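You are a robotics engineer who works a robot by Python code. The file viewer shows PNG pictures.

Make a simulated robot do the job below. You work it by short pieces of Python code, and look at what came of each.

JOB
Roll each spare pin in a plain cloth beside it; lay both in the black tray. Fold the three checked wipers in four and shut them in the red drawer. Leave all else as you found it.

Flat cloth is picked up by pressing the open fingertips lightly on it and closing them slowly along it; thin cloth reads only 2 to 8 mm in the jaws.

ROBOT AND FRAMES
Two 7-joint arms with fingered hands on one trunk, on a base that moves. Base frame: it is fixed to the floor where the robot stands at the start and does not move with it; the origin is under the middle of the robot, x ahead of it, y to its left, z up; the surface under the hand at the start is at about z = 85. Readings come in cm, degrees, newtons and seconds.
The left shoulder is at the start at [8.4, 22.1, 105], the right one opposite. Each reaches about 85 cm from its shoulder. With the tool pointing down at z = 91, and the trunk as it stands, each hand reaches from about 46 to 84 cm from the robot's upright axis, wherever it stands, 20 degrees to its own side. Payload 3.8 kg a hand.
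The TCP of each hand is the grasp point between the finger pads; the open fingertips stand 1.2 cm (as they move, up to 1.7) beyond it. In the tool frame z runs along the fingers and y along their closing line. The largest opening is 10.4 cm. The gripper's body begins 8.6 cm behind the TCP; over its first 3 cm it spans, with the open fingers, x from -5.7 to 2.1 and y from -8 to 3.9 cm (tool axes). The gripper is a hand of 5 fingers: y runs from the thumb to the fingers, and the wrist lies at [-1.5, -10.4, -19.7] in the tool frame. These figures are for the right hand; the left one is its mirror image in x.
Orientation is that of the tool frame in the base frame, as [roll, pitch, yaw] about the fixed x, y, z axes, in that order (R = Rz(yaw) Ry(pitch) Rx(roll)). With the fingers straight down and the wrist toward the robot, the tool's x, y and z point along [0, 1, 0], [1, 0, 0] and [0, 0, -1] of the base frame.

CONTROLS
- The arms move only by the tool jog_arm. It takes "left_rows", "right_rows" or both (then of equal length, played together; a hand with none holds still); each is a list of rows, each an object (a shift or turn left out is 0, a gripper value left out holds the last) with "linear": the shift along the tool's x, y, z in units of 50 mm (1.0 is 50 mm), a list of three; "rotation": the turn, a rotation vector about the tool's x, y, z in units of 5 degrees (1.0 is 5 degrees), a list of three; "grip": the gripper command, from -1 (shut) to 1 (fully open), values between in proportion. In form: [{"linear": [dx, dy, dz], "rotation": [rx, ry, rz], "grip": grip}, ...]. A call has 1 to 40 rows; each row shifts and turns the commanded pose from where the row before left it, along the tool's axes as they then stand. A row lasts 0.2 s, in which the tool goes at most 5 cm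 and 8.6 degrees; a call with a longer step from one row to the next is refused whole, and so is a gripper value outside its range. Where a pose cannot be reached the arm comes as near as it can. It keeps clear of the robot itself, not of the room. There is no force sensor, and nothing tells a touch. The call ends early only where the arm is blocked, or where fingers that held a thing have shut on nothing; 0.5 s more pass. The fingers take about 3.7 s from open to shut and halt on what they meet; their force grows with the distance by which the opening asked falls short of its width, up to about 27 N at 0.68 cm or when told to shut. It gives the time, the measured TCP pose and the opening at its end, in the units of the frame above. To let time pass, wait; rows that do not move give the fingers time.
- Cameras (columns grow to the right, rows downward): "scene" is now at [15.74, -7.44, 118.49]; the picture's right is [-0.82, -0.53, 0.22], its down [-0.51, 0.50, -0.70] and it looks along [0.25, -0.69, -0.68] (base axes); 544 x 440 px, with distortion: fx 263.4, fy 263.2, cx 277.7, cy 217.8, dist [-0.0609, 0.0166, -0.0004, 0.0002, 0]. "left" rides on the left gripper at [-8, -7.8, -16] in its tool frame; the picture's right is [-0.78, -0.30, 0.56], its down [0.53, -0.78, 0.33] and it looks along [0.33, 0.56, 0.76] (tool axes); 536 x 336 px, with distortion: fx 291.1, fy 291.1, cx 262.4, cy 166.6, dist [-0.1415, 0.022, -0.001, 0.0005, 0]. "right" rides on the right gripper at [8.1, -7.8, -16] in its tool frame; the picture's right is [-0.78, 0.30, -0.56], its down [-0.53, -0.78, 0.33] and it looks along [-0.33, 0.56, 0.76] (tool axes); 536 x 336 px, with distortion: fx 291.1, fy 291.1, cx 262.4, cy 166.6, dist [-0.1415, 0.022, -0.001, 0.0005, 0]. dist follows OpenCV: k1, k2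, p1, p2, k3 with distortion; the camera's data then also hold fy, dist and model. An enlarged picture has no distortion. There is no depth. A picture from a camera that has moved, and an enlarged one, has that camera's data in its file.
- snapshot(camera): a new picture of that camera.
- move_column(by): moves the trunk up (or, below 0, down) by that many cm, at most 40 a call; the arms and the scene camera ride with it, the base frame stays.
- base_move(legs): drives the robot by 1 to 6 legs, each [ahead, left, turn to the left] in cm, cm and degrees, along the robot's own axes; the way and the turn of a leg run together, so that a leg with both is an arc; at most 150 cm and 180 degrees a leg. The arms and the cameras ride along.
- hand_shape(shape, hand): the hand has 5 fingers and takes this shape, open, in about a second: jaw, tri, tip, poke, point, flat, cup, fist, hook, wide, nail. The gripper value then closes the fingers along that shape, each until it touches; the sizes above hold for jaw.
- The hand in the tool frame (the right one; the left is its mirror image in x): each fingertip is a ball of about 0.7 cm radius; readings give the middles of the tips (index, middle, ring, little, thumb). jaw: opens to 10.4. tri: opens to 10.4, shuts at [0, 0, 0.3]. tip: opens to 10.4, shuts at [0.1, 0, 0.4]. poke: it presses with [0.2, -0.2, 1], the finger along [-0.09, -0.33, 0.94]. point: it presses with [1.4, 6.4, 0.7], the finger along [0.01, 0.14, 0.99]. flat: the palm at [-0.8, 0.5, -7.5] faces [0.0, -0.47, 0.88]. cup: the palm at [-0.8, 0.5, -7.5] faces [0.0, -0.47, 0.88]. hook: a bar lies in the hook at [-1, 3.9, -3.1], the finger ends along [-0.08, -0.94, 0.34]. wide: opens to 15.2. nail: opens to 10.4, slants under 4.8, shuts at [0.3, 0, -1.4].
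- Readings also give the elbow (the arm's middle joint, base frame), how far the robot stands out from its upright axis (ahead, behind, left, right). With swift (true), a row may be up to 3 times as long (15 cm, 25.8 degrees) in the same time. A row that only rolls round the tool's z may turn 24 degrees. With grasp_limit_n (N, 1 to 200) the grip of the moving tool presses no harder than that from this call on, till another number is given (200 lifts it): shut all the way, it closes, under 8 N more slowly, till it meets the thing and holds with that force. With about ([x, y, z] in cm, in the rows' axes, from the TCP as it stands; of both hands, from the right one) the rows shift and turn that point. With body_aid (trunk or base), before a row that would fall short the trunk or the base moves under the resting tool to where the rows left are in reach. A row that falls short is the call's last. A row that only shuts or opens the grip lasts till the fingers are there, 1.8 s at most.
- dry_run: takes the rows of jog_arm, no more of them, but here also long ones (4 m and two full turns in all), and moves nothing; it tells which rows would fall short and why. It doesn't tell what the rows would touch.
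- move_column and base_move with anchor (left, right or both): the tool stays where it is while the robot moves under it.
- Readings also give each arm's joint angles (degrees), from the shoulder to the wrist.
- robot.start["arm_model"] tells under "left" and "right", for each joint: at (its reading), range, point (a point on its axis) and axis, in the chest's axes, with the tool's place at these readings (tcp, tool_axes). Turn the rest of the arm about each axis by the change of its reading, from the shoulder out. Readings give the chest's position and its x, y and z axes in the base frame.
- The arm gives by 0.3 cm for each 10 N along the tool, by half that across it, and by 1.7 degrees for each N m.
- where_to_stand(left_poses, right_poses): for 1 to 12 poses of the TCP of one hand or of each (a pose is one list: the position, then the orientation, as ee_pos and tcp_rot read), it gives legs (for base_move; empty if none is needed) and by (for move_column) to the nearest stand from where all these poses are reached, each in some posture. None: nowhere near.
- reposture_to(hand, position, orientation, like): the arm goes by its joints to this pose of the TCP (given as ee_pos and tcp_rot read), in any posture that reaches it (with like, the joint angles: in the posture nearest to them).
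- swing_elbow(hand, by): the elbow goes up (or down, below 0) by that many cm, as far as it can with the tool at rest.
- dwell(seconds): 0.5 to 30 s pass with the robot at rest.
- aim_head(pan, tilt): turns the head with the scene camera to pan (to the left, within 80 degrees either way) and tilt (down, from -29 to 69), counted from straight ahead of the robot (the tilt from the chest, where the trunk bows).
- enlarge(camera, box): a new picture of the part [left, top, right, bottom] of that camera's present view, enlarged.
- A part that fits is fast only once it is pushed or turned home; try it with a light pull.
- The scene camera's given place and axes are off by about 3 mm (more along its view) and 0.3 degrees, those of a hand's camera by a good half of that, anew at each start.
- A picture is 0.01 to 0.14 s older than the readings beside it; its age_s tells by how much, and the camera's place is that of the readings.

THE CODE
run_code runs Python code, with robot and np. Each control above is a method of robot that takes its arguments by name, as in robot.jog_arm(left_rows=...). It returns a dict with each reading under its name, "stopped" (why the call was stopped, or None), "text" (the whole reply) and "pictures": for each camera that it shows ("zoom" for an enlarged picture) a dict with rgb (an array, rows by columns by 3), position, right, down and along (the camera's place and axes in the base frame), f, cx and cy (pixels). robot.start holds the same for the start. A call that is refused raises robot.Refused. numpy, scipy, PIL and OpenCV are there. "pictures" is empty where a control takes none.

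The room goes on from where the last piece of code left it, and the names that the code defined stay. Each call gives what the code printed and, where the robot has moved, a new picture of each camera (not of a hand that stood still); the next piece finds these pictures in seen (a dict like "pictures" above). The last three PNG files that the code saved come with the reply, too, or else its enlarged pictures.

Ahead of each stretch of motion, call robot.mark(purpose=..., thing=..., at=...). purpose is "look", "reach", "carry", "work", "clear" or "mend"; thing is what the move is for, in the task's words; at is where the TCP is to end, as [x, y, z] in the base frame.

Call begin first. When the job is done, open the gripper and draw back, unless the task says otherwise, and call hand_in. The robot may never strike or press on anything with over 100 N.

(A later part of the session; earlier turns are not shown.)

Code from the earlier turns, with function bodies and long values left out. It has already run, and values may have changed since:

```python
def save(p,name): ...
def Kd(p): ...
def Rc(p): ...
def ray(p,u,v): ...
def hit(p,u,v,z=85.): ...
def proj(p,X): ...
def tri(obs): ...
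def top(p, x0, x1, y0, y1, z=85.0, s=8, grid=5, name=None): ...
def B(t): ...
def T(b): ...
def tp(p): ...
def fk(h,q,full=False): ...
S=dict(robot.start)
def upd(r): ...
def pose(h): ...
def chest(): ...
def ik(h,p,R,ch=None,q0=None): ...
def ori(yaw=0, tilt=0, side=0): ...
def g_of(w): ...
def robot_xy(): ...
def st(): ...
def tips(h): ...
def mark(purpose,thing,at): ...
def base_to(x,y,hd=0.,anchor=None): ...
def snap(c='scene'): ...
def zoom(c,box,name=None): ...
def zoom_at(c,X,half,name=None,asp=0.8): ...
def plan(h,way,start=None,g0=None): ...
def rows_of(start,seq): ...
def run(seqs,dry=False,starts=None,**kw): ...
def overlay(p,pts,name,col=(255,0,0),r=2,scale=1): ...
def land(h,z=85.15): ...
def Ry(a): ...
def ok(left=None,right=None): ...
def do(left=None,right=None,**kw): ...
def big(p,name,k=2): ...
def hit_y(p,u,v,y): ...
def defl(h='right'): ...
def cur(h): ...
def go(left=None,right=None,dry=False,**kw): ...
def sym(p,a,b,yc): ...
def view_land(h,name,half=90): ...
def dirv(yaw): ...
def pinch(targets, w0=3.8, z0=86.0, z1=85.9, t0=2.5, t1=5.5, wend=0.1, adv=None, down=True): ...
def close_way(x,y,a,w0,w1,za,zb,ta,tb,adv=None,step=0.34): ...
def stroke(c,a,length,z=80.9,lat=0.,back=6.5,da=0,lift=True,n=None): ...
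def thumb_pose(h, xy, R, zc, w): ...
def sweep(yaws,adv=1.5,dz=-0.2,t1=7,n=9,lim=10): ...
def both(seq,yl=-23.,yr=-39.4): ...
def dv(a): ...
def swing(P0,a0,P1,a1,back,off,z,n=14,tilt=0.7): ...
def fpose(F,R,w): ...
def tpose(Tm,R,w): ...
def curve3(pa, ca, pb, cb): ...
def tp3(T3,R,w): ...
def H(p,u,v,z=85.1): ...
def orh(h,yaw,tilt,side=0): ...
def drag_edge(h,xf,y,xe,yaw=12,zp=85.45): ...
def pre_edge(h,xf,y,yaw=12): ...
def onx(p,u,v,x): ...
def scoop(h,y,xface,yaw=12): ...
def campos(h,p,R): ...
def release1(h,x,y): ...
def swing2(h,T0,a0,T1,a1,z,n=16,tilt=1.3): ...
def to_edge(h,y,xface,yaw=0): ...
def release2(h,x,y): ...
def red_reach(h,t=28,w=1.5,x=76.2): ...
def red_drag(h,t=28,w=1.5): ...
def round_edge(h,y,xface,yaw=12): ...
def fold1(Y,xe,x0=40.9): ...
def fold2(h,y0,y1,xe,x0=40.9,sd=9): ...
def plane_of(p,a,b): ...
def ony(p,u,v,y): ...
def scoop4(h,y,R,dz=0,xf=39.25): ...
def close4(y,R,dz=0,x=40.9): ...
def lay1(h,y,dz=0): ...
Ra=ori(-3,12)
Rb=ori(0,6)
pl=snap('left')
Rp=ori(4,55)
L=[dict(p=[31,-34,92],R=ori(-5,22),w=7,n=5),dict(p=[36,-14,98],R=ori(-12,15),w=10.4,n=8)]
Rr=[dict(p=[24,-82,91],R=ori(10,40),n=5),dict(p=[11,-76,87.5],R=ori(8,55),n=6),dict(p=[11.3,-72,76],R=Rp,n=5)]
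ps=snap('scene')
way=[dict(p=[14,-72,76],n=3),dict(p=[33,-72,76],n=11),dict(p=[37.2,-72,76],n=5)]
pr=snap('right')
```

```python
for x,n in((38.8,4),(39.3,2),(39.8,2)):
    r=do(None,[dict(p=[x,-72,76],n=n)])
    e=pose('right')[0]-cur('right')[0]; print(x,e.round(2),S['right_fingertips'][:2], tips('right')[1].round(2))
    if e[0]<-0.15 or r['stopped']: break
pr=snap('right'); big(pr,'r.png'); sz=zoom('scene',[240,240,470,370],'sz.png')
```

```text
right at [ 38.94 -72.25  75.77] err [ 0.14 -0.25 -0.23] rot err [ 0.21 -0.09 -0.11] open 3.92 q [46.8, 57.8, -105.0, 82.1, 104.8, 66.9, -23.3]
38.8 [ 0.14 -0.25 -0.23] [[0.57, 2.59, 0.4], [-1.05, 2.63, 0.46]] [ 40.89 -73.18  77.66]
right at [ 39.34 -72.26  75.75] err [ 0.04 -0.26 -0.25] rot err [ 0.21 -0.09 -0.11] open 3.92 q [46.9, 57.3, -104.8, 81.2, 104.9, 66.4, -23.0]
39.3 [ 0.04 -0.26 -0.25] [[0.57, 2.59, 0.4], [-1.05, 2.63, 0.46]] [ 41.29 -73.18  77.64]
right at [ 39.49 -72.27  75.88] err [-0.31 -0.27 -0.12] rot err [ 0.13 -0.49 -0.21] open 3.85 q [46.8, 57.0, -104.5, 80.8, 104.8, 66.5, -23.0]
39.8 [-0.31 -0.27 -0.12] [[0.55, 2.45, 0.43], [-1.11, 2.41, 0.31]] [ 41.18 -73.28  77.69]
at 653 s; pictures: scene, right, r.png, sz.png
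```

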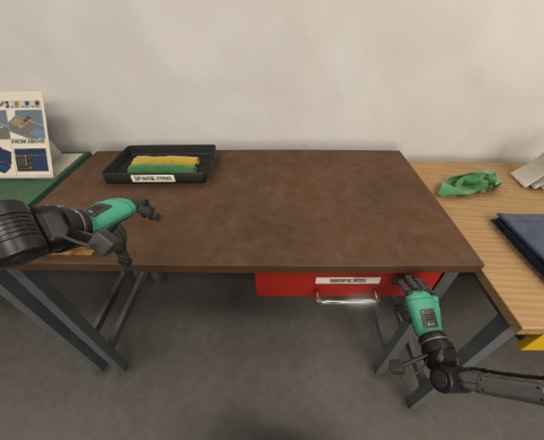

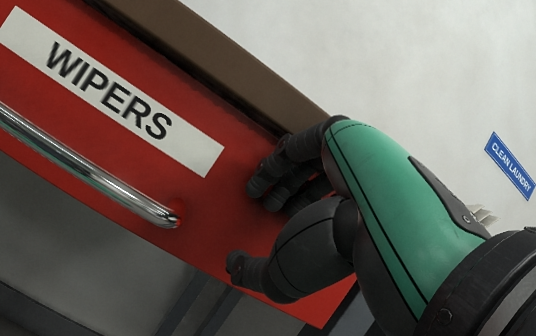

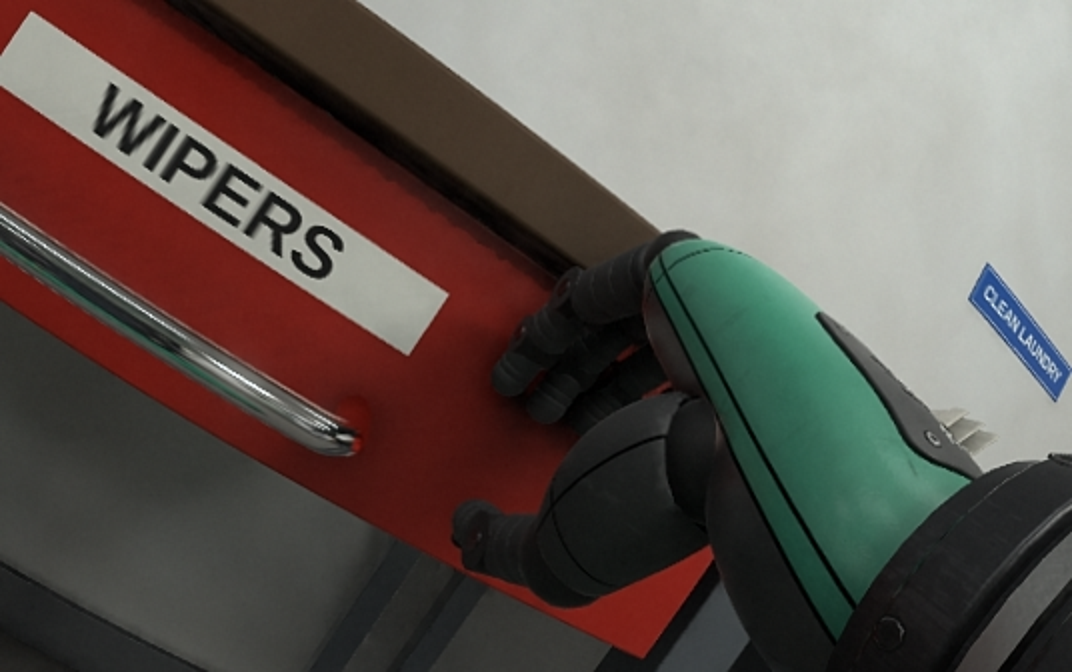

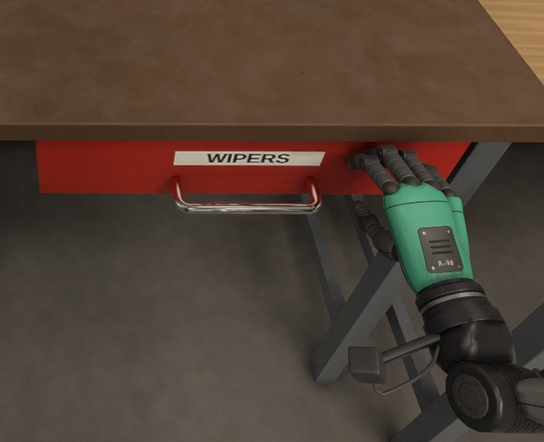

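```python
mark('clear','red drawer',[24,-72,84])
do(None,[dict(p=[35,-72,76.5],n=3),dict(p=[24,-72,84],R=ori(4,45),w=10.4,n=10),dict(n=2)])
st()
ps=snap('scene'); big(ps,'s.png')
zoom_at('scene',[87,2,86],60,'tray.png')
sz=zoom('scene',[240,240,470,370],'sz.png')
print('bar',hit(sz,250,208,73.45).round(2),'bottom corner',onx(sz,40,192,41.3))
```

```text
right at [ 24.01 -72.27  83.77] err [ 0.01 -0.27 -0.23] rot err [ 0.19  0.11 -0.21] open 9.79 q [44.0, 88.8, -108.6, 123.7, 104.6, 65.0, -37.4]
t 655.8 stop None base [-12.26 -40.17   0.49] chest [-12.72 -40.35 120.74]
left [ 35.99 -13.82  97.9 ] y [ 0.94 -0.2   0.26] z [ 0.26 -0.06 -0.96] open 10.37 q [77.5, 86.3, -84.3, 129.1, 43.0, -40.6, 51.6]
right [ 24.01 -72.27  83.77] y [0.71 0.04 0.71] z [ 0.7   0.05 -0.71] open 9.79 q [44.0, 88.8, -108.6, 123.7, 104.6, 65.0, -37.4]
bar [ 37.66 -58.67  73.45] bottom corner [ 41.3  -34.34  70.85]
at 656 s; pictures: scene, right, s.png, tray.png, sz.png
```

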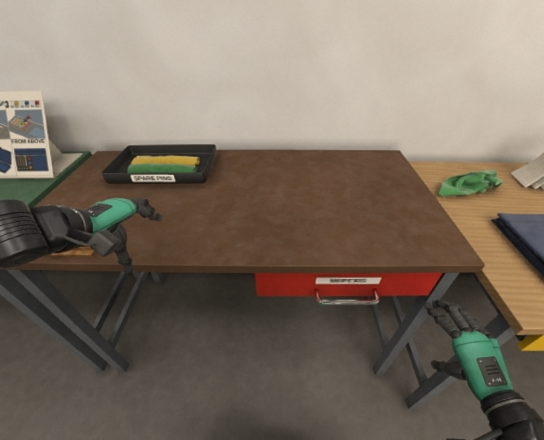

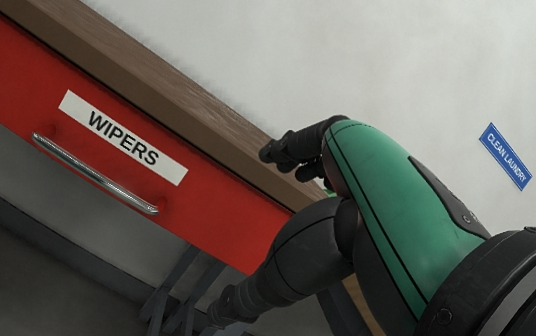

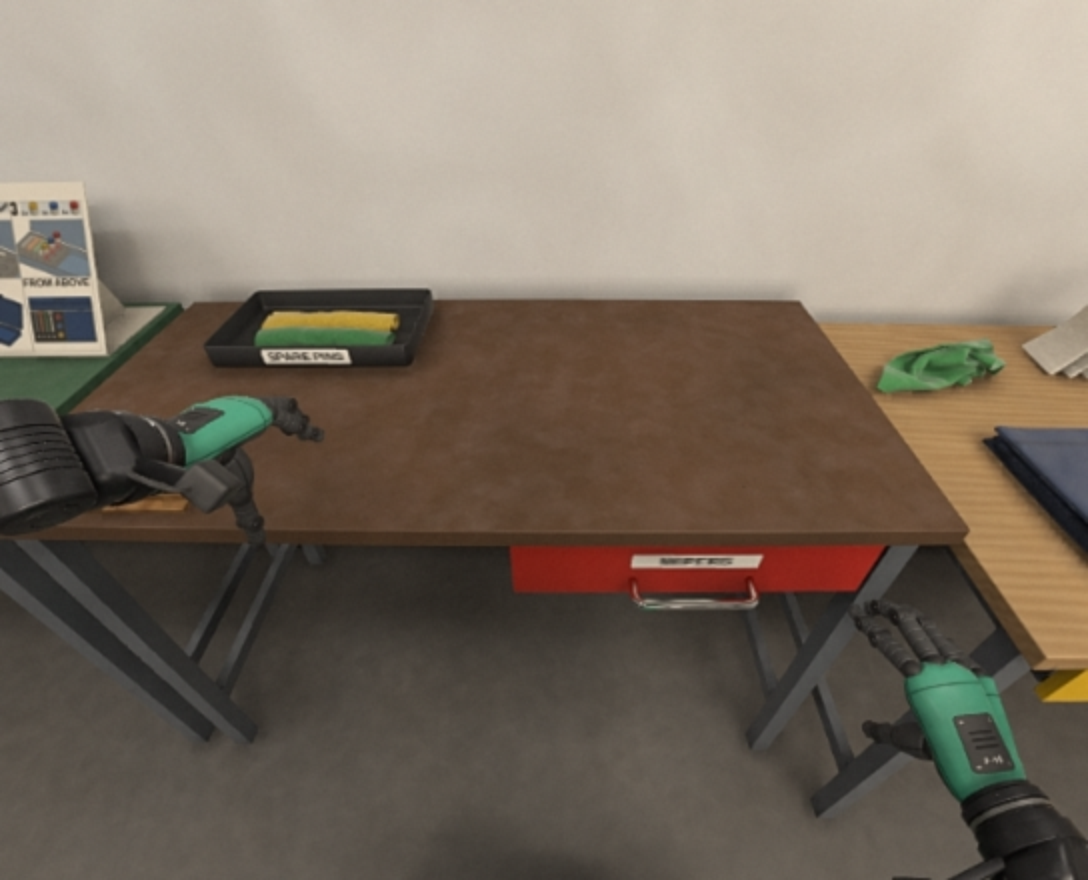

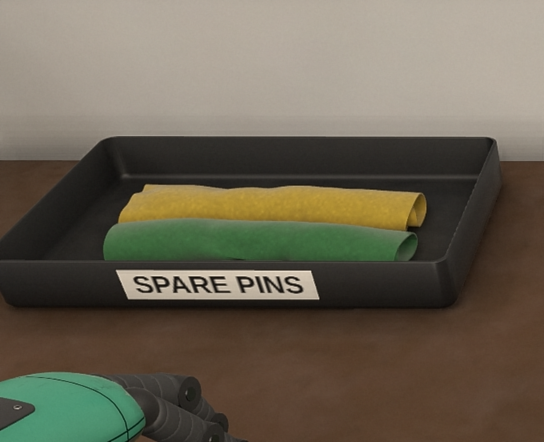

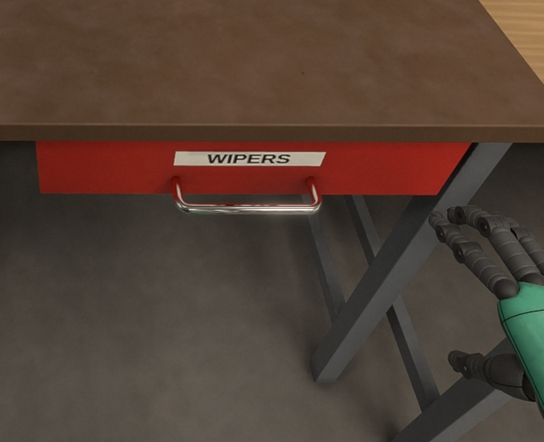

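Request:
hand_in()

```text
Handed in.
```

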